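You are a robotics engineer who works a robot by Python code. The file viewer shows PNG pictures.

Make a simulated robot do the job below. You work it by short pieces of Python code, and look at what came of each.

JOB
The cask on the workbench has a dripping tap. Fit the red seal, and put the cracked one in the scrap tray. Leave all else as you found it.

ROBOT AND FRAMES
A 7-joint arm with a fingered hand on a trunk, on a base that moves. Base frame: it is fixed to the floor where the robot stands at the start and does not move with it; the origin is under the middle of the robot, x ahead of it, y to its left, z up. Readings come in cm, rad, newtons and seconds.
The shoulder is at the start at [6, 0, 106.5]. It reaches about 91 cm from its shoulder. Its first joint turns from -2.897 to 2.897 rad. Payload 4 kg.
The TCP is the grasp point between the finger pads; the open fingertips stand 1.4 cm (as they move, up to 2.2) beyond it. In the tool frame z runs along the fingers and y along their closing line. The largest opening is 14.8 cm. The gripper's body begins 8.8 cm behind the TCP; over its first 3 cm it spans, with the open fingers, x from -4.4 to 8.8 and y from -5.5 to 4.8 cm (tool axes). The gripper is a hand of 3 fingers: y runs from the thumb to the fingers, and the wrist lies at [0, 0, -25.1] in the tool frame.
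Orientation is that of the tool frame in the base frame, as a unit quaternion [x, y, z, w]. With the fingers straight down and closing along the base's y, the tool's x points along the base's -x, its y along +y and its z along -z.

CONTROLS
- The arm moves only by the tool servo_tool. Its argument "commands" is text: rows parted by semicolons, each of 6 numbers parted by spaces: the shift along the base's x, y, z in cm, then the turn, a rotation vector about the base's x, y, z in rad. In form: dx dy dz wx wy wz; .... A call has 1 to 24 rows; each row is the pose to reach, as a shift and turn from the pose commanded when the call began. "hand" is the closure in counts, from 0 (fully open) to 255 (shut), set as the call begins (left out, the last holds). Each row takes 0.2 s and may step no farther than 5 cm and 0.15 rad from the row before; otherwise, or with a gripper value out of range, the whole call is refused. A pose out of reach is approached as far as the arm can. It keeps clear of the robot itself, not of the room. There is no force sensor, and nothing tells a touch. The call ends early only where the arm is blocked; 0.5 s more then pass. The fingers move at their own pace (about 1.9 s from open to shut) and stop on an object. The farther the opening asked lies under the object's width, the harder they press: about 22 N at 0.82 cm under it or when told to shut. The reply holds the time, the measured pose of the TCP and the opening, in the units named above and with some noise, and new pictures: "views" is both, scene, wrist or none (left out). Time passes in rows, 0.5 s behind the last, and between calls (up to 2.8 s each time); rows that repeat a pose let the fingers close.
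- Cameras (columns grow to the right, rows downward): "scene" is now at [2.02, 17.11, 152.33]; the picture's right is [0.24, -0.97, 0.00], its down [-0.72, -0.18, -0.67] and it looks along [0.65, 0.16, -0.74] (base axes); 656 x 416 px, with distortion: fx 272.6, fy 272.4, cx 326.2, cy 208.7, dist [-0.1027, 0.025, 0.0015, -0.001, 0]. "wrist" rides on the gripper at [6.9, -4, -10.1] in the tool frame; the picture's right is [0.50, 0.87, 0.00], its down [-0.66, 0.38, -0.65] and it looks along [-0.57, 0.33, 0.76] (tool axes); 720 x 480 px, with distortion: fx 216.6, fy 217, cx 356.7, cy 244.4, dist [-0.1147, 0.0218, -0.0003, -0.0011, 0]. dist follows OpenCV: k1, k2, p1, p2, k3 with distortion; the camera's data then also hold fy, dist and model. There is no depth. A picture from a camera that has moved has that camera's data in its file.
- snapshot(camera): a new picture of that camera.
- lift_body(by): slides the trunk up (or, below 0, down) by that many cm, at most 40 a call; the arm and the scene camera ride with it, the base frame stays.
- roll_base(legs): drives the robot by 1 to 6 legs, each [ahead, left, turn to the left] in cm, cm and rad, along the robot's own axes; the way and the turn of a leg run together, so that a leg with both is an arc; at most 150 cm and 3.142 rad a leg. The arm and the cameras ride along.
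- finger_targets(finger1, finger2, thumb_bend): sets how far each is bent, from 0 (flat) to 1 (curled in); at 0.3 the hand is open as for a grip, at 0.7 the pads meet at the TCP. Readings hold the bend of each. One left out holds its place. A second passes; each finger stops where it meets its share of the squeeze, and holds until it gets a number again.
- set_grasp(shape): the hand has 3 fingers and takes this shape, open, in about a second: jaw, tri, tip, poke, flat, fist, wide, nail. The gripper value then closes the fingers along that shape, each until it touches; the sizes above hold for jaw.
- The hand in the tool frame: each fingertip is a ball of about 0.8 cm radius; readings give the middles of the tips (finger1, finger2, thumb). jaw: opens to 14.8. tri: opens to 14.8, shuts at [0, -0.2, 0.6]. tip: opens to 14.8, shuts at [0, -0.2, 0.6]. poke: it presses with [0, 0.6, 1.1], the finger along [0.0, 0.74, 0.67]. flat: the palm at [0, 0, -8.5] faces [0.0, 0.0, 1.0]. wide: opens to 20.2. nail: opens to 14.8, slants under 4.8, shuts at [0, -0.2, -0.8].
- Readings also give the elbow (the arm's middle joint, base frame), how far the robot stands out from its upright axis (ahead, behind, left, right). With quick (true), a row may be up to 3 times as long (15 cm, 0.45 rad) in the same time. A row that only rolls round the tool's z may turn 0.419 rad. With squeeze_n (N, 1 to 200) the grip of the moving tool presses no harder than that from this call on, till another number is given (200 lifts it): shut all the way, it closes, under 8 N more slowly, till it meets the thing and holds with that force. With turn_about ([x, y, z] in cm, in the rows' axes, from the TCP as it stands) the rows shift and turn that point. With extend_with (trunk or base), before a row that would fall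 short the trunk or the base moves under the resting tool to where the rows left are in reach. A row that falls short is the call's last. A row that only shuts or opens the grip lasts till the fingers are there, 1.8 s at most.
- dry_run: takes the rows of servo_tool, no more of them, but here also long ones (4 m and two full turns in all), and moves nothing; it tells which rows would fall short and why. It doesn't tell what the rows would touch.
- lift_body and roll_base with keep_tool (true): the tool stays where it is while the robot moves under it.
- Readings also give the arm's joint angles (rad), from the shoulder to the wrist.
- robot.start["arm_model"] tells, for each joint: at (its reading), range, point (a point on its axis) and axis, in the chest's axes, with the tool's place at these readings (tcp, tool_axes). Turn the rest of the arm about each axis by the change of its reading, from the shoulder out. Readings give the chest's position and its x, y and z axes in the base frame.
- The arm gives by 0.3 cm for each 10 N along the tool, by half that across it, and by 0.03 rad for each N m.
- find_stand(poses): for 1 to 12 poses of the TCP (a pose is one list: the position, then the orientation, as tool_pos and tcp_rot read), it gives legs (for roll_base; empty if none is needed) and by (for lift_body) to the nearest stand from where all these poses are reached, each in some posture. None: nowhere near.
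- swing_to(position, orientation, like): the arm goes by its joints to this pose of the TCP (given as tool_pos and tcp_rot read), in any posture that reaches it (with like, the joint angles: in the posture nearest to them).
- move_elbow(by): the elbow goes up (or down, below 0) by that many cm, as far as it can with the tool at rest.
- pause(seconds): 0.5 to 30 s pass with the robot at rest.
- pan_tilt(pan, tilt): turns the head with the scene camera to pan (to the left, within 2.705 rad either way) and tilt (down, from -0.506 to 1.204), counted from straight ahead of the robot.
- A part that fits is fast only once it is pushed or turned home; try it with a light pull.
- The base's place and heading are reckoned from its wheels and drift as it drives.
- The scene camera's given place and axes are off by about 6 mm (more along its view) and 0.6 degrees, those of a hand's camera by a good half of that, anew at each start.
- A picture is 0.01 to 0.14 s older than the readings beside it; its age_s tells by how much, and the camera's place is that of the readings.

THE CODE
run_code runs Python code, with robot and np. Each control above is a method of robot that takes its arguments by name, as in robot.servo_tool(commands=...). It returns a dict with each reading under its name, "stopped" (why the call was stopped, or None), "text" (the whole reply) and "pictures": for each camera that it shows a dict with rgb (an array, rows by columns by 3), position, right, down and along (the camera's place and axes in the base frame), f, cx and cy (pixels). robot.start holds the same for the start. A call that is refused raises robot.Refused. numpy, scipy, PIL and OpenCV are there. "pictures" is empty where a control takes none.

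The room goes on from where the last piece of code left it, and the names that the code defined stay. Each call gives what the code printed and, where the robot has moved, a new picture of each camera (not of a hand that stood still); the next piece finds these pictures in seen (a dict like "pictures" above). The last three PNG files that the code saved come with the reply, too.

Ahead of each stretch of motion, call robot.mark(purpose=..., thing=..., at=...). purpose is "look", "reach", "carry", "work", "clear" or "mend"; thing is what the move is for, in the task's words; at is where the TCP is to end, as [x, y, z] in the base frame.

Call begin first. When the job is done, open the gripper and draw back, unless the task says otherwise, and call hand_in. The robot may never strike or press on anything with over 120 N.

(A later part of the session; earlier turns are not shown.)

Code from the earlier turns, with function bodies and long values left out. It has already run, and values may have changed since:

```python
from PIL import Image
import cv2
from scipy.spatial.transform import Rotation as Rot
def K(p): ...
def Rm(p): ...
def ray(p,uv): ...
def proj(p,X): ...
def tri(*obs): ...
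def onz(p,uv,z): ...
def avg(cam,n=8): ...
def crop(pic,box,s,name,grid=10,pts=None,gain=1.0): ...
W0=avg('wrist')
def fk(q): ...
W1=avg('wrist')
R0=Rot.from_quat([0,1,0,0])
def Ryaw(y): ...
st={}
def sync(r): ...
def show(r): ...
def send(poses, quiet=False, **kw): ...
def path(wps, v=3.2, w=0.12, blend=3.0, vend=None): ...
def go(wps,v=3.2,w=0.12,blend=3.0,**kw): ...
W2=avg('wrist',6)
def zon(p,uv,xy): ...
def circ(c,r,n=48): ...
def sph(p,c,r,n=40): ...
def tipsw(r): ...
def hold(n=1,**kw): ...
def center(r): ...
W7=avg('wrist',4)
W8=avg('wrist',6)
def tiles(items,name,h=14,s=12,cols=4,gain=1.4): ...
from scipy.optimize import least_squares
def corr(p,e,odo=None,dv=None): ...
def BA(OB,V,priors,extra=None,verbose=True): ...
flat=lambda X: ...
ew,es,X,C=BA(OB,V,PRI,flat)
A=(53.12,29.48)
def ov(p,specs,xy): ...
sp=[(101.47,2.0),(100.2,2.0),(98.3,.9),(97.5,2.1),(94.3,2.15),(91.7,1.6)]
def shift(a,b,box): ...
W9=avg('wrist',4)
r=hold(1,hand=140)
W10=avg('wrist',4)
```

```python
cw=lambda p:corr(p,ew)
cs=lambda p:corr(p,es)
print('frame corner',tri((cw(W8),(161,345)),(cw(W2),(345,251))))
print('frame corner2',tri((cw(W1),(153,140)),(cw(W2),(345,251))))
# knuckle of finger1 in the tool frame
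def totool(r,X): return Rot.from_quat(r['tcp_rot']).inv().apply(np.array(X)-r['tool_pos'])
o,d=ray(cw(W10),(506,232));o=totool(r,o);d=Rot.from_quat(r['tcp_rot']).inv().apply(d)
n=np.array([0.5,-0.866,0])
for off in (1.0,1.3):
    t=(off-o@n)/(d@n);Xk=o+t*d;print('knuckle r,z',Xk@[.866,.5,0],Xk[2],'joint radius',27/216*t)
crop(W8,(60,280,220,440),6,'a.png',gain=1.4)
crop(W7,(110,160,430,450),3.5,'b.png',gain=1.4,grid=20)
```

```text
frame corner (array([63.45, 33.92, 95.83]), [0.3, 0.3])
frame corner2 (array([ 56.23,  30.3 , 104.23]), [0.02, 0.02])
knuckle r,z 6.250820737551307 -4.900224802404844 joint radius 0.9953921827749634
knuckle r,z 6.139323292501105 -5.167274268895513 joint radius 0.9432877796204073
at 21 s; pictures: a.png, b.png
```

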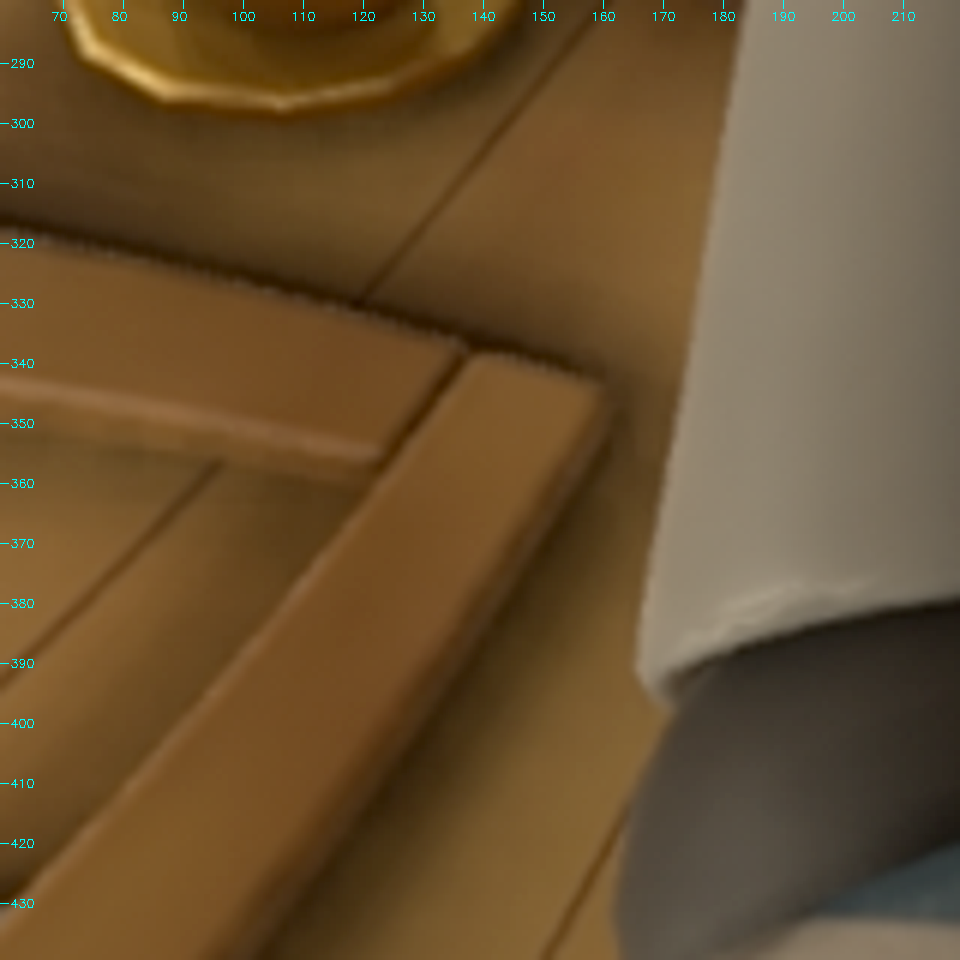

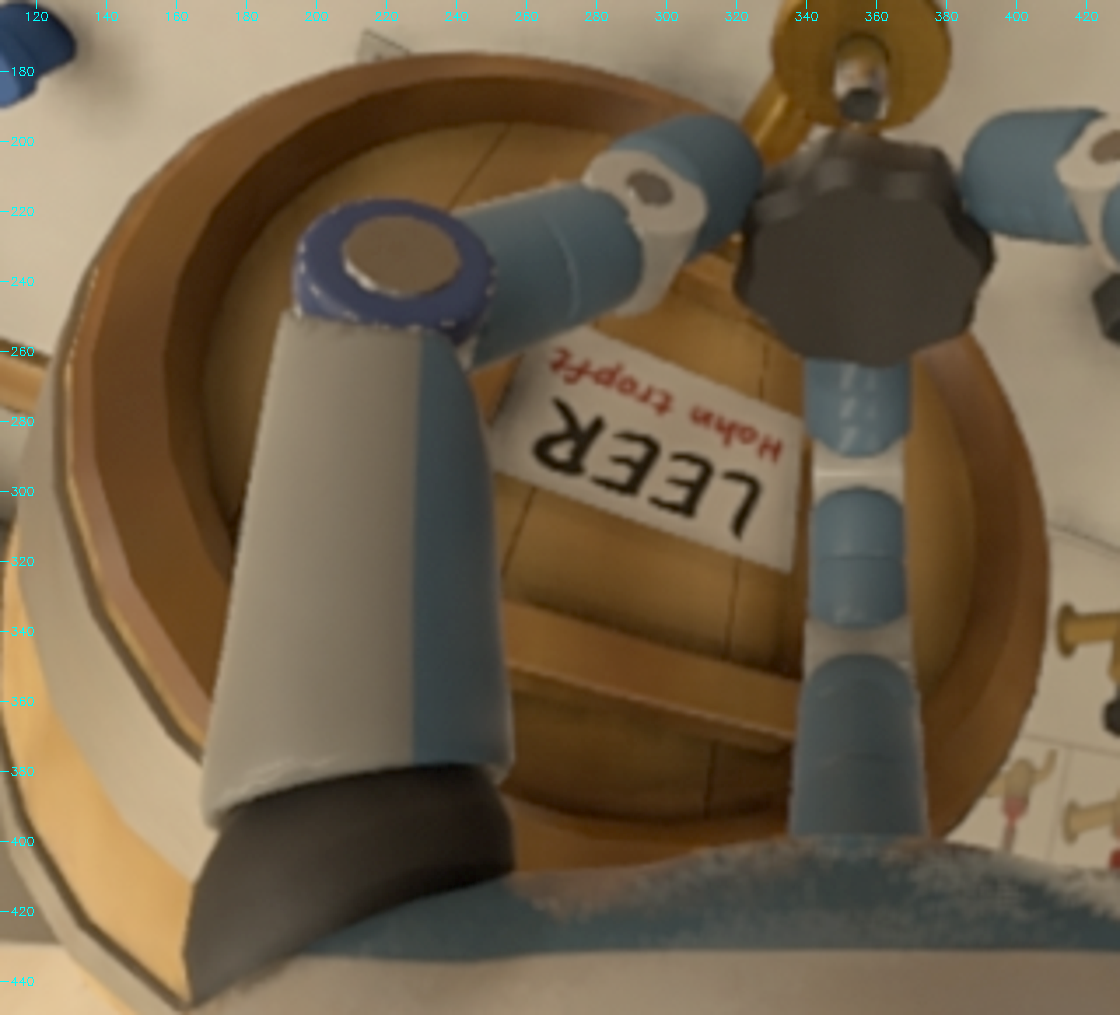

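```python
print('frame inner corner',tri((cw(W8),(123,355.5)),(cw(W2),(345,251))))
nn=np.array([np.cos(-.084),np.sin(-.084),0]);tt=np.array([np.sin(.084),np.cos(.084),0])
def onplane(p,uv,D):
    o,d=ray(p,uv);t=(D-(o-[*A,0])@nn)/(d@nn);Xp=o+t*d;return (Xp-[*A,0])@tt,Xp[2]
rim=[(C['W7'],uv) for uv in [(250,175.5),(200,184),(160,205),(131,262),(131,300),(150,350),(409,320),(400,280),(400,370)]]+[(C['S0'],uv) for uv in [(293.5,160),(377.5,178),(342,202.5)]]+[(C['W0'],uv) for uv in [(420,407),(451,365),(381,277)]]
def fr(x): return [np.hypot(*(np.array(onplane(p,uv,x[0]))-x[1:3]))-x[3] for p,uv in rim]
s=least_squares(fr,[8,0,102,12.5],loss='soft_l1',f_scale=.2);print(s.x.round(2),s.fun.round(2))
print('frame dist',(tri((cw(W8),(123,355.5)),(cw(W2),(345,251)))[0]-[*A,0])@nn)
```

```text
frame inner corner (array([61.85, 33.02, 97.52]), [0.06, 0.06])
[  7.96   0.28 101.73  12.38] [-0.01 -0.21  0.06 -0.   -0.01 -0.03 -0.02  0.24 -0.14 -0.04  0.37 -0.03
  0.    0.04 -0.04]
frame dist 8.402208237819973
at 21 s; pictures: none, as the robot has not moved
```

```python
D=np.radians
TAP=np.array([53.21,29.33,0])
robot.mark(purpose="reach",thing="tap cap",at=[53.2,29.5,96.5])
ps=path([((51,42.5,93),D(-12)),((51.3,41.5,104),D(-65)),(TAP+[0,0,104],D(-135)),(TAP+[0,0,96.45],D(-150))],w=0.14,blend=3.5)
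print(len(ps));
for p_,R_ in ps: print(p_.round(1),round(np.degrees((R_*R0.inv()).as_rotvec()[2])),end=' | ')
```

```text
22
[51.  42.5 88.2] -2 | [51.  42.5 90.5] -7 | [51.  42.4 93.3] -13 | [51.1 42.3 94.8] -21 | [51.1 42.2 96.3] -29 | [51.1 42.1 97.8] -37 | [51.2 41.9 99.3] -44 | [ 51.2  41.8 100.9] -52 | [ 51.3  41.3 102.3] -60 | [ 51.5  40.4 103.4] -67 | [ 51.6  39.3 103.8] -75 | [ 51.8  38.1 104. ] -83 | [ 52.   36.9 104. ] -91 | [ 52.2  35.7 104. ] -98 | [ 52.4  34.5 104. ] -106 | [ 52.6  33.3 104. ] -114 | [ 52.8  32.1 104. ] -121 | [ 53.   30.9 103.7] -129 | [ 53.1  29.7 102.5] -137 | [53.2 29.3 99.5] -143 | [53.2 29.3 97.2] -148 | [53.2 29.3 96.4] -150 |
at 21 s; pictures: none, as the robot has not moved
```

```python
r=send(ps)
if not r['stopped']:
    r=hold(1,hand=255)
    print(center(r))
W11=avg('wrist',4)
crop(W11,(270,150,440,310),6,'a.png',gain=1.4)
```

```text
t 25.7 pos [53.2, 29.39, 96.39] err [-0.01  0.06 -0.06] roterr [ 0.002  0.001 -0.006] w 6.62 tips [[3.44, 2.06, 0.64], [-3.55, 2.0, 0.58], [-0.01, -4.14, 0.68]] j [0.101, 0.164, -0.241, 2.098, 0.052, 0.888, 0.681] stop None
t 27.3 pos [53.21, 29.42, 96.37] err [ 0.    0.09 -0.08] roterr [ 0.004 -0.001 -0.002] w 4.08 tips [[2.49, 1.36, 0.64], [-2.3, 1.39, 0.51], [0.04, -2.73, 0.62]] j [0.101, 0.164, -0.241, 2.1, 0.052, 0.887, 0.679] stop None
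(array([0.09, 0.02]), np.float64(1.95), array([53.3 , 29.45, 95.78]))
at 27 s; pictures: scene, wrist, a.png
```

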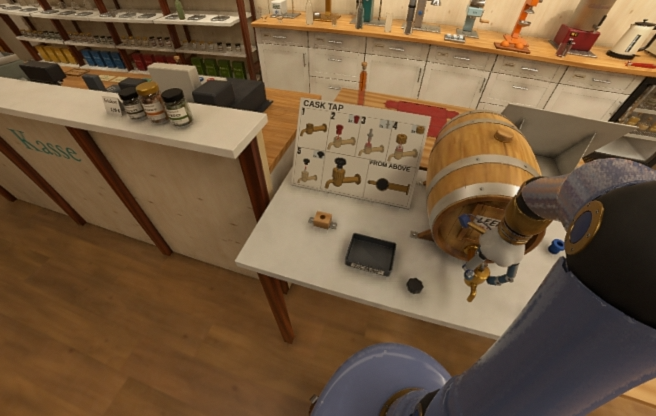

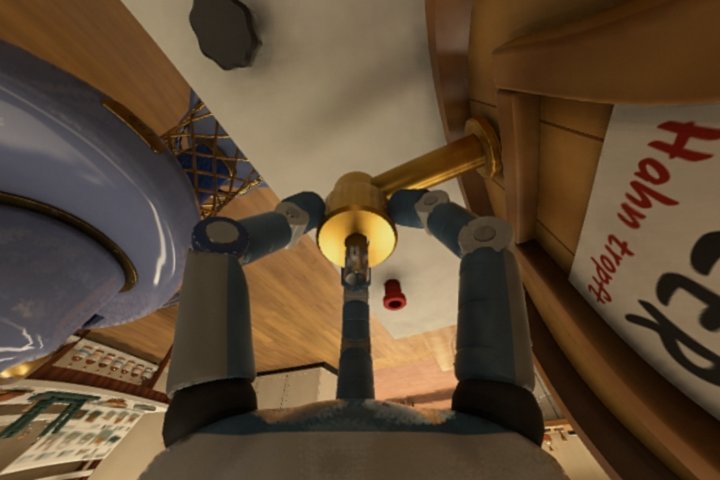

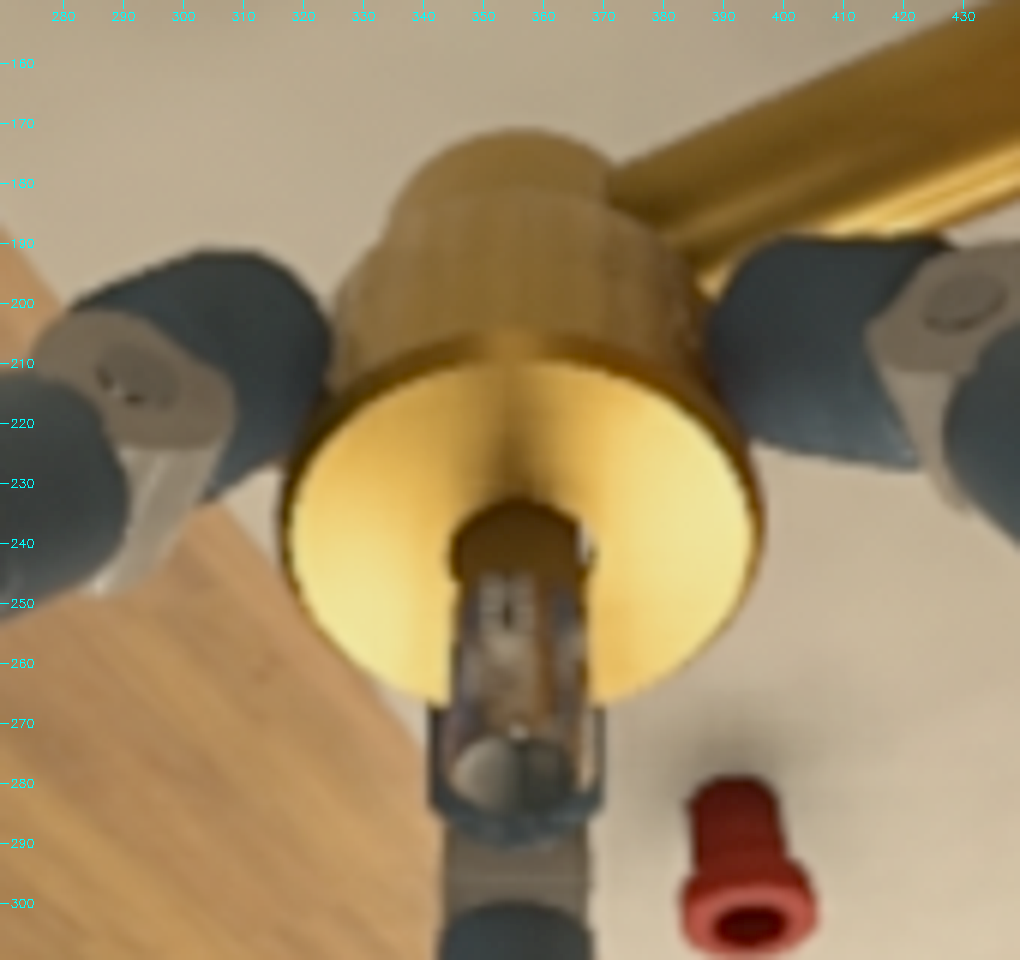

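```python
robot.mark(purpose="work",thing="tap cap",at=[53.2,29.5,96.5])
def turn(y0,y1,z0,z1,step=0.28,xy=None,**kw):
    xy=st['p'][:2] if xy is None else xy
    T=abs(y1-y0)/step;ramp=min(1.5,T);n=int(np.ceil(T+ramp));tt=np.linspace(0,n,1000);c=np.cumsum(np.minimum(1,np.minimum(tt,n-tt)/ramp));c/=c[-1]
    f=np.interp(np.arange(1,n+1),tt,c)
    return [(np.array([xy[0],xy[1],z0+(z1-z0)*a]),Ryaw(y0+(y1-y0)*a)) for a in f]
r=send(turn(D(-150),D(-110),96.45,96.45,step=.18))
print(center(r))
W12=avg('wrist',4)
crop(W12,(270,150,440,310),6,'a.png',gain=1.4)
def knurl(p,z,rad=2.2,zc=None,name=None):
    # unwrap the cap's side that faces the camera
    c=np.array([*A,0]);v=np.array(p['position'])-c;a0=np.arctan2(v[1],v[0]);an=a0+np.linspace(-.9,.9,400);zz=np.linspace(z[0],z[1],80)
    P=np.array([[A[0]+rad*np.cos(a),A[1]+rad*np.sin(a),h] for h in zz for a in an]);uv=proj(p,P).astype(np.float32).reshape(80,400,2)
    g=cv2.cvtColor(p['rgb'],cv2.COLOR_RGB2GRAY).astype(np.float32);im=cv2.remap(g,uv[...,0],uv[...,1],cv2.INTER_CUBIC)
    im=im/cv2.GaussianBlur(im,(0,0),25,sigmaY=2);return np.clip(128+(im-1)*1500,0,255).astype(np.uint8)
Image.fromarray(np.vstack([knurl(cw(W11),(97.1,94.2)),knurl(cw(W12),(97.1,94.2))])).resize((1000,400)).save('b.png')
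```

```text
t 29.0 pos [53.23, 29.44, 96.39] err [ 0.02  0.11 -0.06] roterr [ 0.003  0.002 -0.006] w 4.08 tips [[2.4, 1.49, 0.5], [-2.37, 1.34, 0.53], [-0.06, -2.71, 0.49]] j [0.168, 0.162, -0.168, 2.098, 0.037, 0.89, 0.0] stop None
(array([0.06, 0.04]), np.float64(1.95), array([53.29, 29.48, 95.88]))
at 29 s; pictures: scene, wrist, a.png, b.png
```

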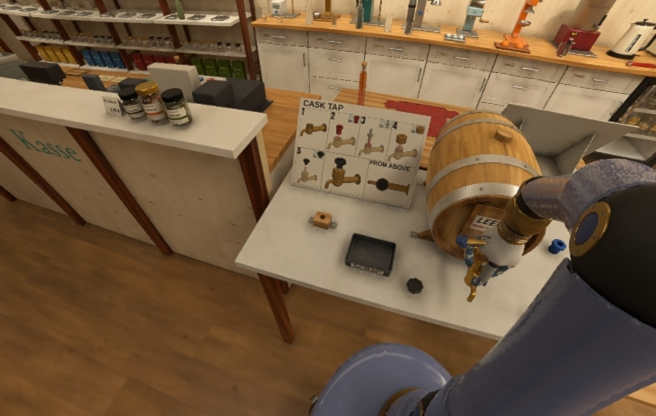

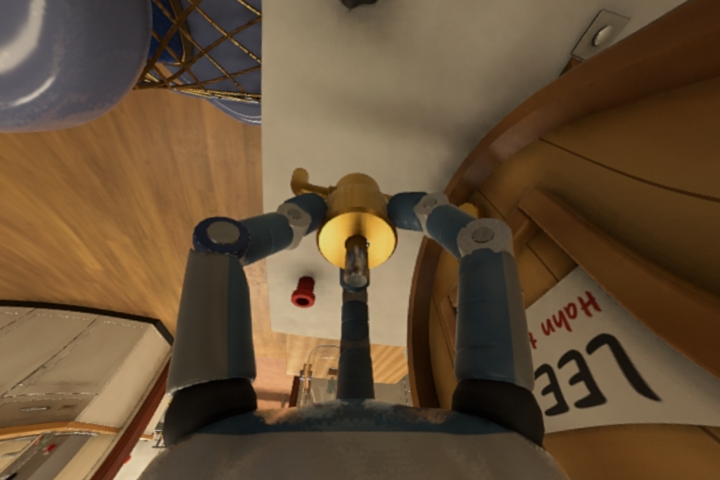

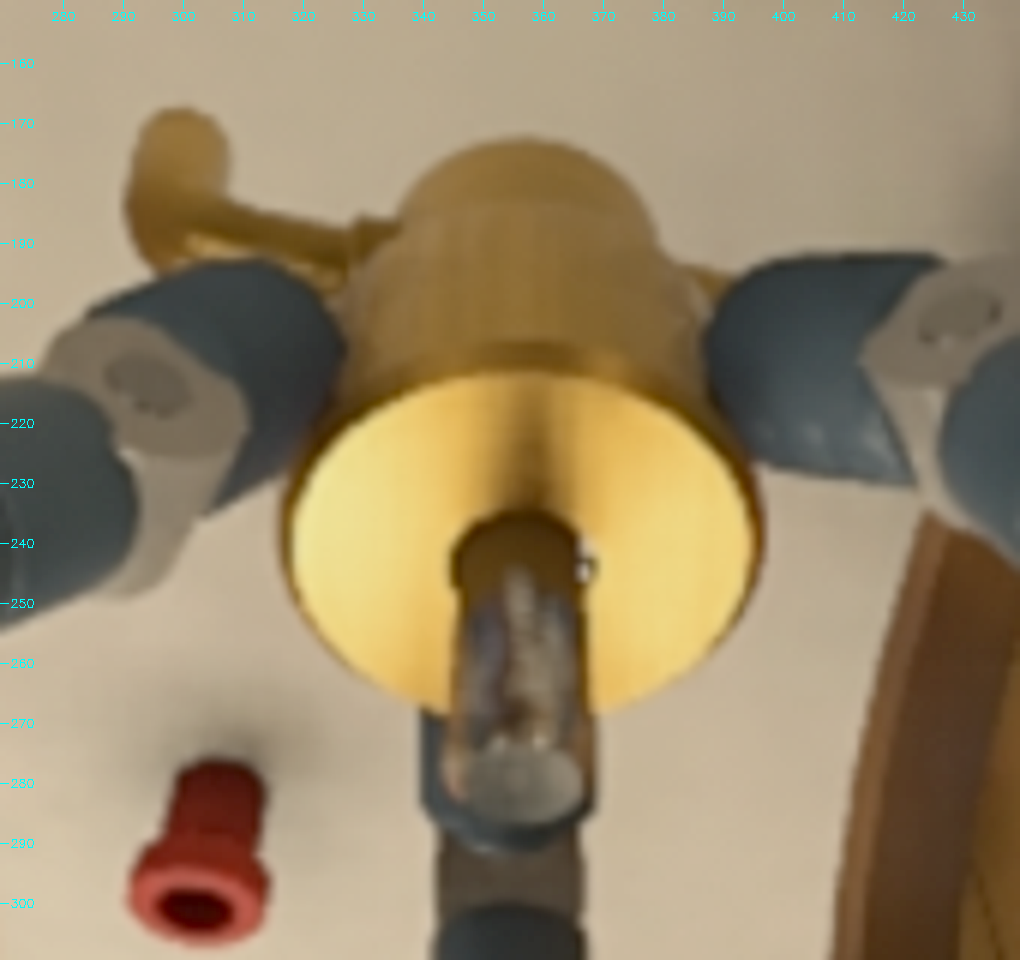

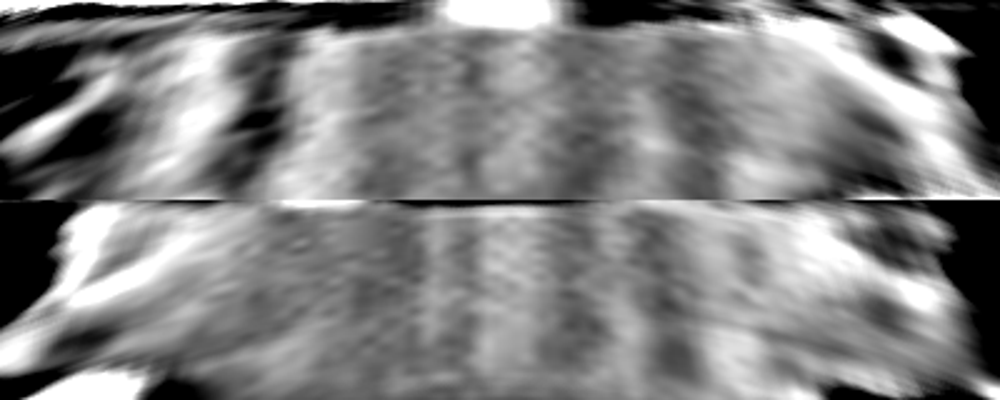

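```python
r=send(turn(D(-110),D(55),96.45,96.6,step=.3))
print(center(r))
W13=avg('wrist',4)
crop(W13,(270,150,440,310),6,'a.png',gain=1.4)
Image.fromarray(np.vstack([knurl(cw(W11),(97.1,94.2)),knurl(cw(W12),(97.1,94.2)),knurl(cw(W13),(97.2,94.3))])).resize((1000,600)).save('b.png')
```

```text
t 31.9 pos [53.35, 29.54, 96.57] err [ 0.14  0.21 -0.03] roterr [-0.005  0.002  0.003] w 4.07 tips [[2.39, 1.36, 0.51], [-2.37, 1.34, 0.53], [-0.03, -2.68, 0.62]] j [0.426, 0.157, 0.12, 2.098, -0.031, 0.887, -2.819] stop None
(array([0.02, 0.04]), np.float64(1.92), array([53.31, 29.55, 96.02]))
at 32 s; pictures: scene, wrist, a.png, b.png
```

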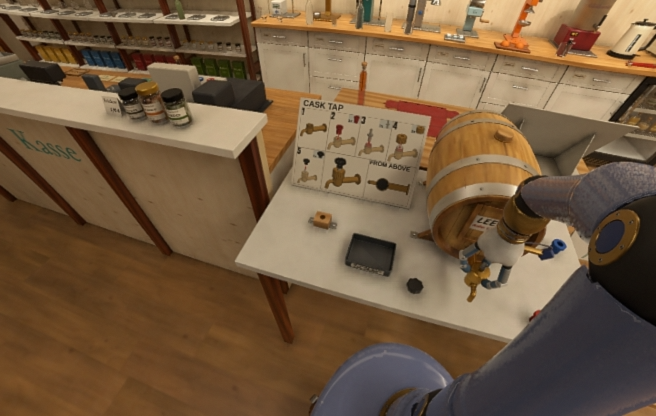

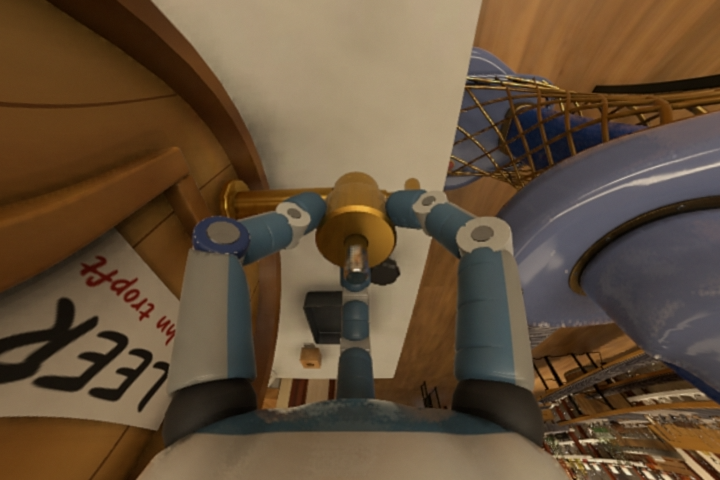

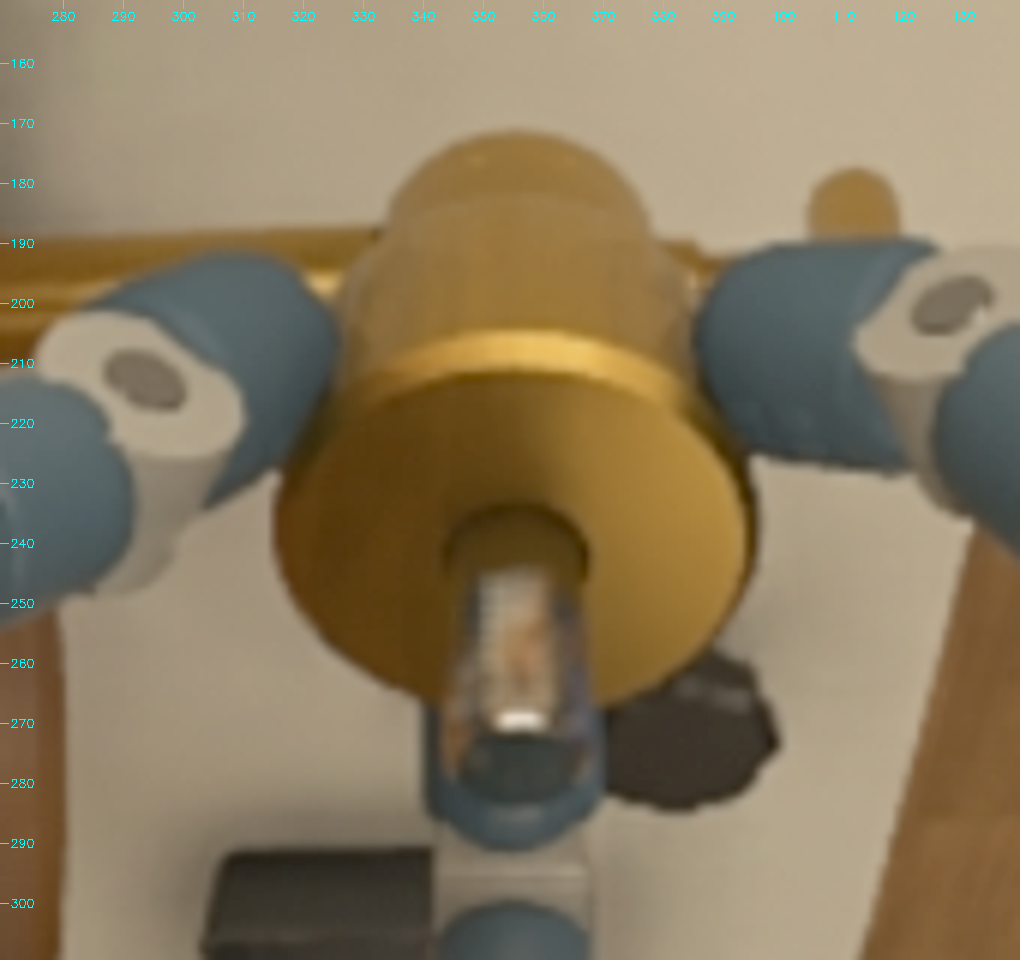

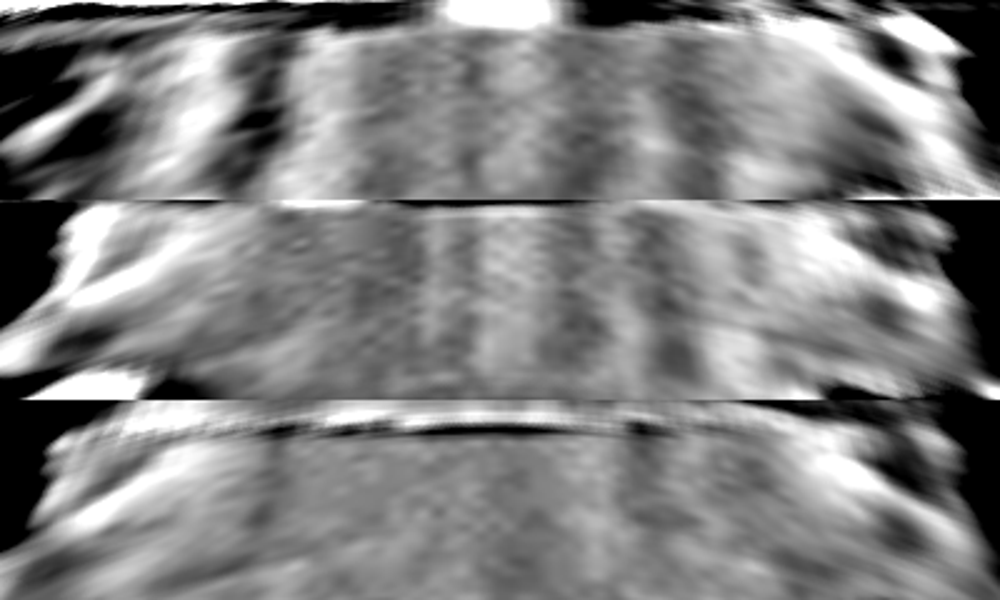

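```python
robot.mark(purpose="work",thing="tap cap",at=[53.2,29.5,96.8])
TAP=np.array([53.25,29.35,0])
r=send([(st['p'],st['R'])]+turn(D(55),D(-150),96.6,96.6,step=.39),hand=150)
r=hold(1,hand=255);print(center(r))
W14=avg('wrist',4)
r=send(turn(D(-150),D(55),96.6,96.85,step=.3))
print(center(r))
W15=avg('wrist',4)
crop(W14,(300,160,410,300),6,'a.png',gain=1.4)
crop(W15,(300,160,410,300),6,'b.png',gain=1.4)
```

```text
t 35.5 pos [53.29, 29.52, 96.82] err [0.08 0.19 0.22] roterr [ 0.005  0.005 -0.008] w 6.1 tips [[3.31, 1.98, 0.56], [-3.34, 1.95, 0.57], [0.0, -3.94, 0.69]] j [0.105, 0.161, -0.23, 2.089, 0.049, 0.902, 0.691] stop None
t 37.2 pos [53.28, 29.46, 96.65] err [0.07 0.13 0.05] roterr [0.003 0.005 0.   ] w 4.07 tips [[2.38, 1.35, 0.48], [-2.44, 1.37, 0.57], [0.0, -2.65, 0.53]] j [0.106, 0.161, -0.229, 2.091, 0.049, 0.901, 0.686] stop None
(array([-0.04,  0.08]), np.float64(1.93), array([53.29, 29.38, 96.12]))
t 40.4 pos [53.29, 29.34, 96.89] err [0.08 0.01 0.04] roterr [-0.002 -0.001  0.   ] w 4.07 tips [[2.3, 1.34, 0.49], [-2.44, 1.37, 0.57], [0.0, -2.65, 0.53]] j [0.422, 0.15, 0.113, 2.094, -0.028, 0.894, -2.824] stop None
(array([-0.08,  0.05]), np.float64(1.9), array([53.29, 29.43, 96.36]))
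at 40 s; pictures: scene, wrist, a.png, b.png
```

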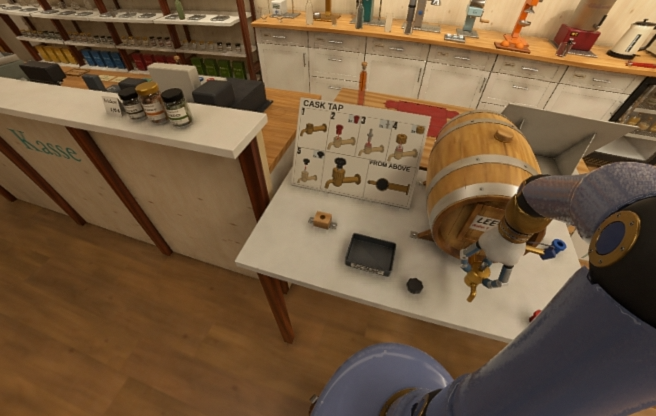

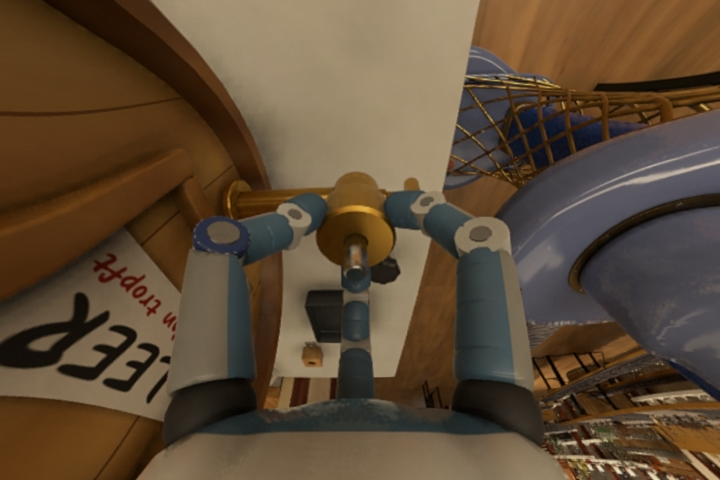

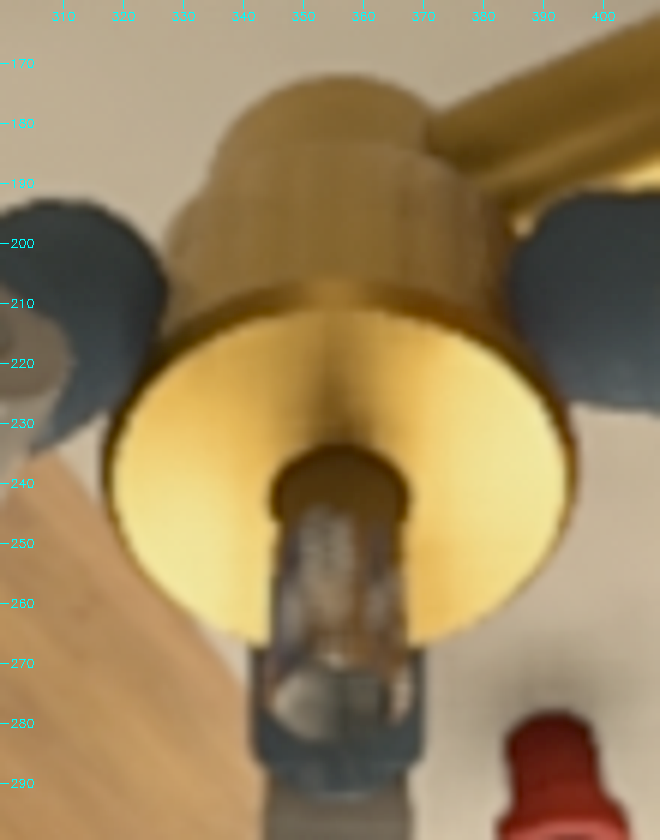

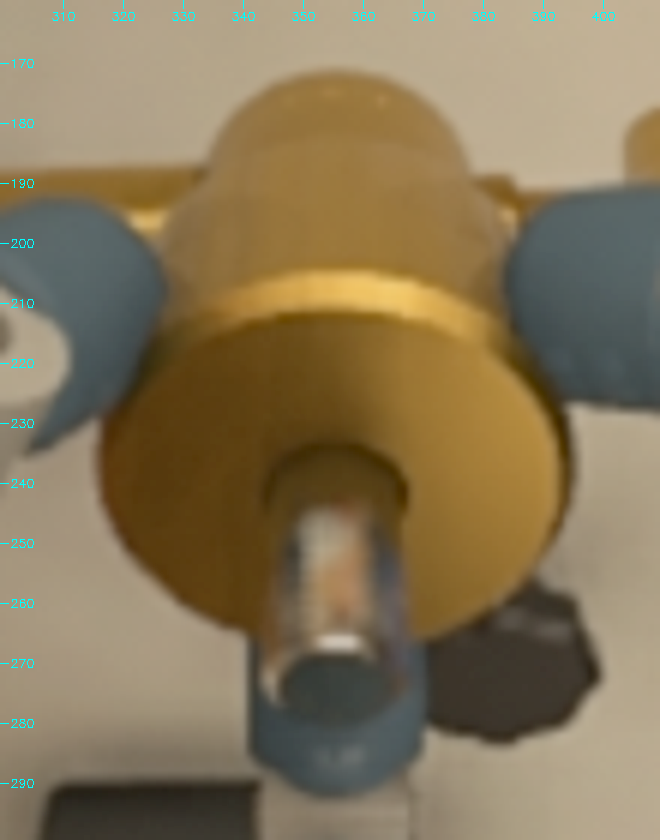

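```python
p0=st['p'].copy();CAP_OFF=p0.copy()
robot.mark(purpose="work",thing="tap cap",at=[53.25,29.45,97.4])
r=send([(p0+[0,0,dz],st['R']) for dz in (0.25,0.5)])
print(center(r))
W16=avg('wrist',4)
print(shift(W15,W16,(335,200,380,240)),shift(W15,W16,(340,165,375,180)))
crop(W16,(300,160,410,300),6,'a.png',gain=1.4)
```

```text
t 41.0 pos [53.26, 29.46, 96.9] err [ 0.05  0.13 -0.45] roterr [-0.003  0.001  0.   ] w 4.07 tips [[2.45, 1.3, 0.47], [-2.44, 1.37, 0.57], [0.0, -2.65, 0.53]] j [0.422, 0.148, 0.113, 2.093, -0.026, 0.901, -2.822] stop None
(array([-0.01,  0.09]), np.float64(1.94), array([53.19, 29.52, 96.38]))
(array([ 0.25, -0.75]), 0.996) (array([ 0. , -0.5]), 0.994)
at 41 s; pictures: scene, wrist, a.png
```

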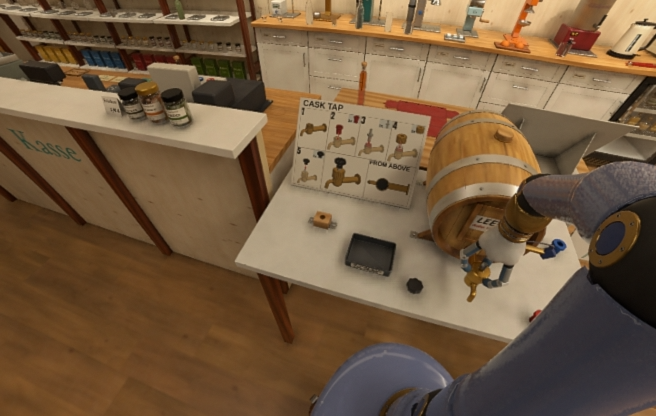

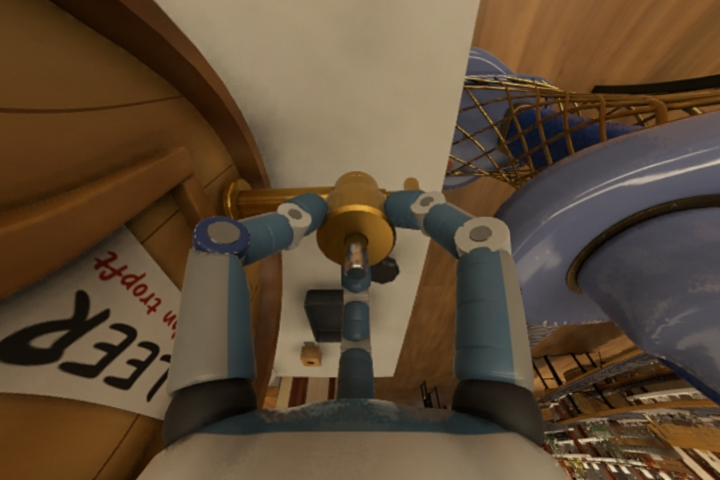

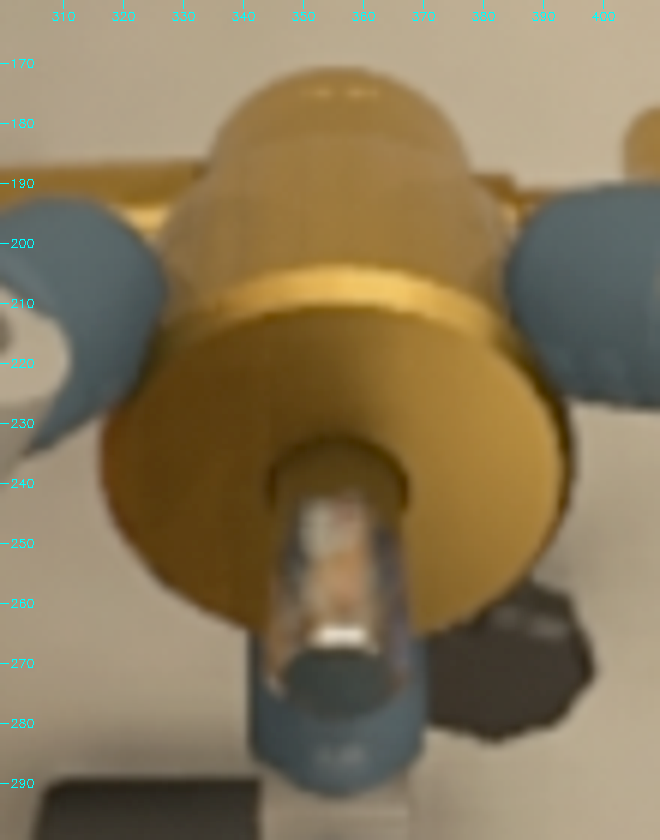

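```python
robot.mark(purpose="work",thing="tap cap",at=[53.25,29.45,97.3])
pz=np.array([*st['p'][:2],96.85])
r=send([(pz,st['R'])]*2+turn(D(55),D(-150),96.85,96.85,step=.39),hand=150)
r=hold(1,hand=255);print(center(r))
W17=avg('wrist',4)
r=send(turn(D(-150),D(55),96.85,97.4,step=.3))
print(center(r))
W18=avg('wrist',4)
crop(W17,(300,160,410,300),6,'a.png',gain=1.4)
crop(W18,(300,160,410,300),6,'b.png',gain=1.4)
```

```text
t 44.0 pos [53.18, 29.53, 96.87] err [-0.03  0.2   0.02] roterr [ 0.001 -0.002 -0.006] w 6.22 tips [[3.41, 2.05, 0.5], [-3.3, 1.88, 0.64], [0.04, -3.86, 0.68]] j [0.11, 0.15, -0.225, 2.094, 0.045, 0.901, 0.693] stop None
t 45.6 pos [53.2, 29.49, 96.82] err [-0.01  0.16 -0.03] roterr [ 0.001 -0.002  0.   ] w 4.07 tips [[2.45, 1.38, 0.48], [-2.39, 1.29, 0.5], [-0.02, -2.68, 0.49]] j [0.112, 0.152, -0.223, 2.094, 0.045, 0.899, 0.688] stop None
(array([0.05, 0.06]), np.float64(1.94), array([53.28, 29.47, 96.33]))
t 48.7 pos [53.39, 29.4, 96.97] err [ 0.18  0.07 -0.43] roterr [-0.003  0.001  0.   ] w 4.07 tips [[2.41, 1.27, 0.53], [-2.39, 1.29, 0.5], [-0.02, -2.68, 0.49]] j [0.412, 0.148, 0.105, 2.087, -0.024, 0.908, -2.824] stop None
(array([0.  , 0.03]), np.float64(1.91), array([53.36, 29.41, 96.46]))
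at 49 s; pictures: scene, wrist, a.png, b.png
```

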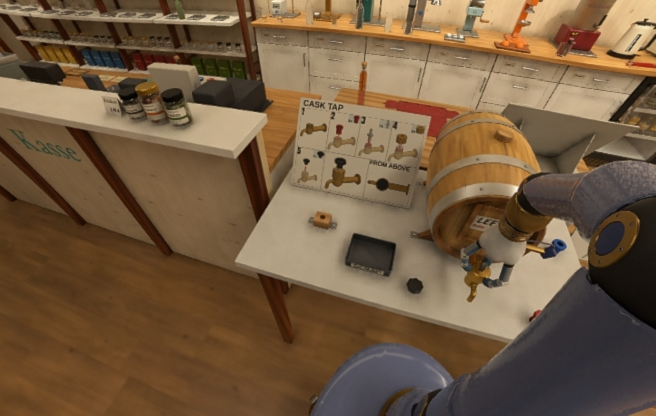

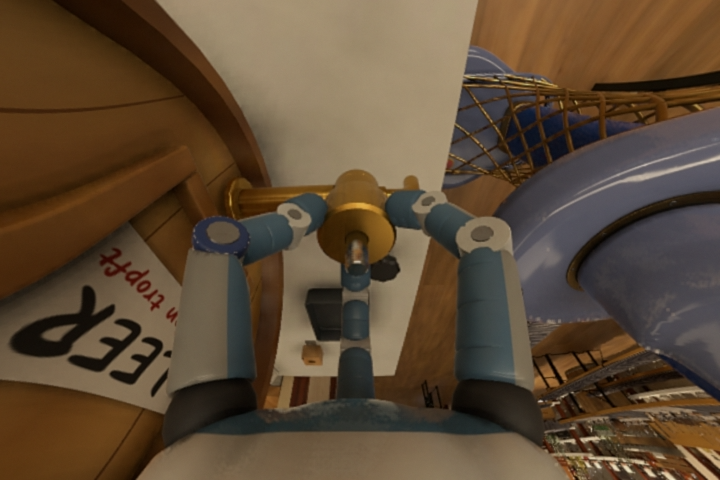

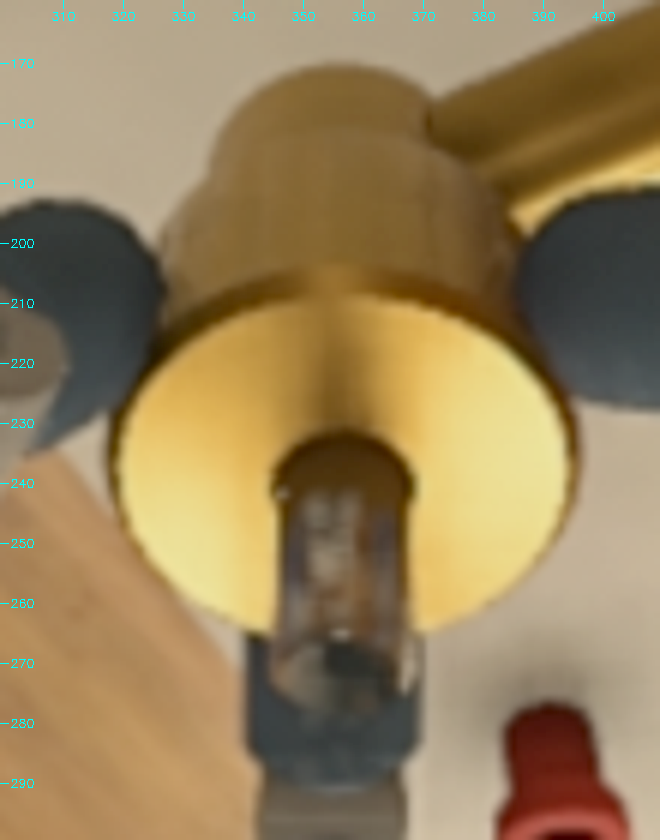

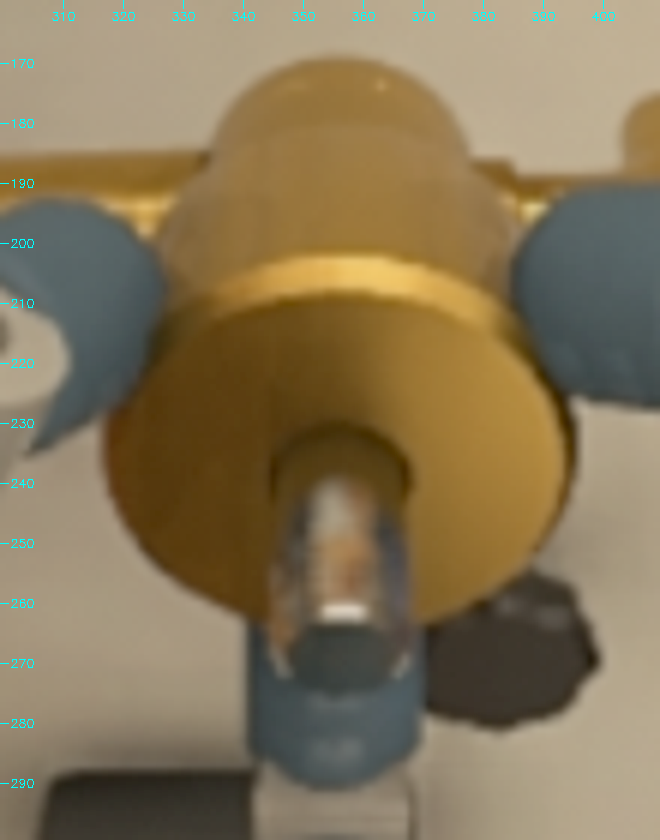

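```python
def unscrew(z,bias=0.45):
    pz=np.array([*st['p'][:2],z])
    r=send([(pz,st['R'])]*2+turn(D(55),D(-150),z,z,step=.39),hand=150,quiet=True)
    r=hold(1,hand=255);print(center(r))
    Wa=avg('wrist',4)
    r=send(turn(D(-150),D(55),z,z+bias,step=.3))
    print(center(r))
    Wb=avg('wrist',4)
    crop(Wa,(300,160,410,300),6,'a.png',gain=1.4)
    crop(Wb,(300,160,410,300),6,'b.png',gain=1.4)
    return r,Wa,Wb
robot.mark(purpose="work",thing="tap cap",at=[53.25,29.45,97.3])
r,W19,W20=unscrew(96.85,0.5)
```

```text
t 53.0 pos [53.27, 29.4, 97.0] err [0.06 0.07 0.15] roterr [-0.001  0.004 -0.002] w 4.05 tips [[2.35, 1.39, 0.57], [-2.46, 1.42, 0.48], [0.02, -2.6, 0.44]] j [0.098, 0.154, -0.234, 2.089, 0.042, 0.906, 0.695] stop None
(array([-0.06,  0.12]), np.float64(1.93), array([53.28, 29.26, 96.5 ]))
t 56.3 pos [53.47, 29.41, 97.07] err [ 0.26  0.08 -0.28] roterr [-0.002 -0.001  0.003] w 4.01 tips [[2.43, 1.35, 0.53], [-2.4, 1.38, 0.57], [0.02, -2.6, 0.44]] j [0.403, 0.145, 0.091, 2.089, -0.019, 0.906, -2.834] stop None
(array([0.01, 0.12]), np.float64(1.92), array([53.37, 29.47, 96.56]))
at 56 s; pictures: scene, wrist, a.png, b.png
```

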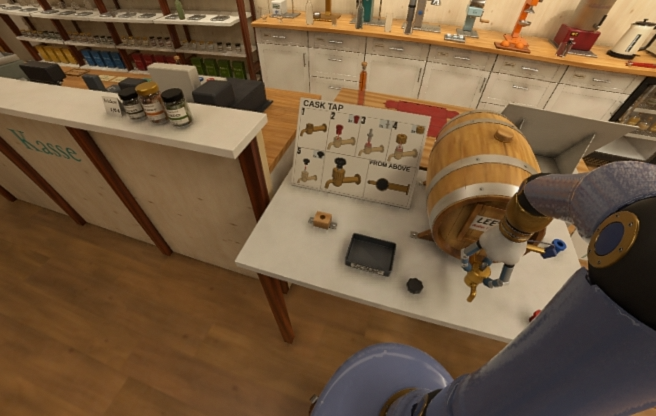

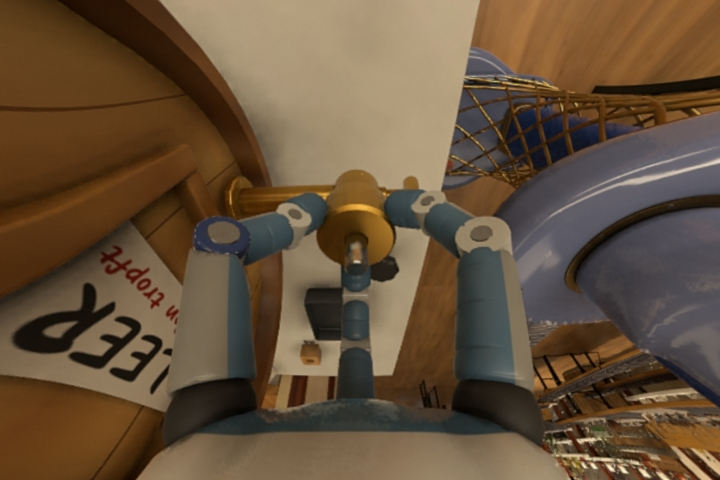

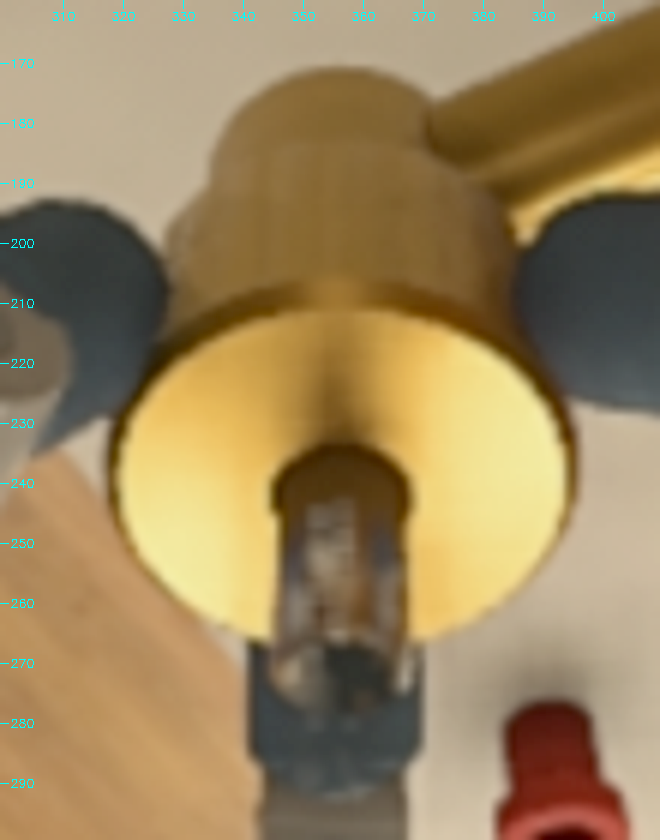

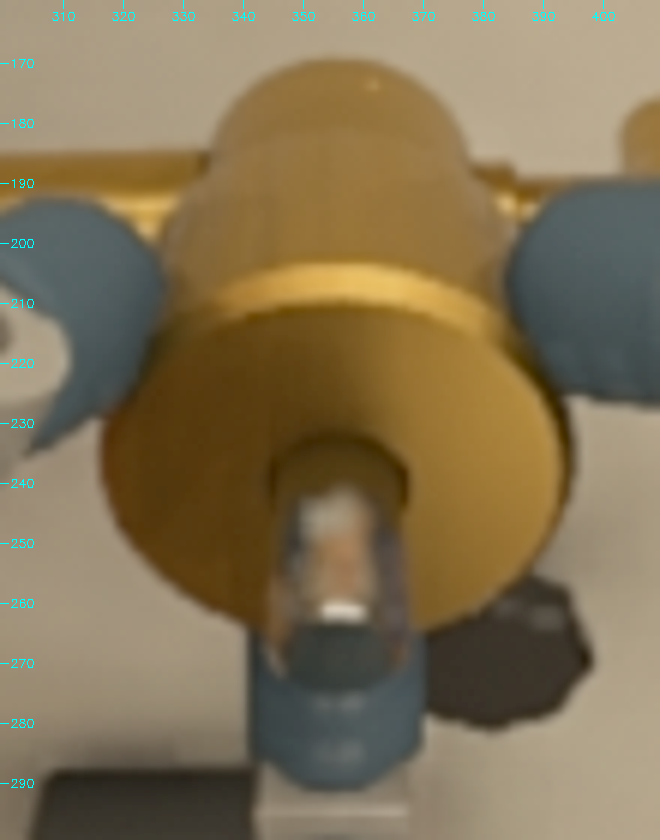

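```python
robot.mark(purpose="work",thing="tap cap",at=[53.25,29.45,97.5])
r,W21,W22=unscrew(97.0,0.5)
```

```text
t 60.8 pos [53.11, 29.46, 96.95] err [-0.1   0.13 -0.05] roterr [ 0.004  0.001 -0.004] w 4.04 tips [[2.53, 1.55, 0.49], [-2.42, 1.41, 0.51], [-0.01, -2.67, 0.47]] j [0.099, 0.148, -0.236, 2.094, 0.047, 0.904, 0.691] stop None
(array([0.09, 0.14]), np.float64(2.01), array([53.26, 29.38, 96.46]))
t 64.0 pos [53.5, 29.44, 97.15] err [ 0.29  0.11 -0.35] roterr [-0.005 -0.003  0.   ] w 4.05 tips [[2.46, 1.37, 0.5], [-2.28, 1.37, 0.49], [-0.01, -2.67, 0.47]] j [0.396, 0.143, 0.087, 2.089, -0.019, 0.906, -2.833] stop None
(array([0.09, 0.04]), np.float64(1.92), array([53.41, 29.39, 96.66]))
at 64 s; pictures: scene, wrist, a.png, b.png
```

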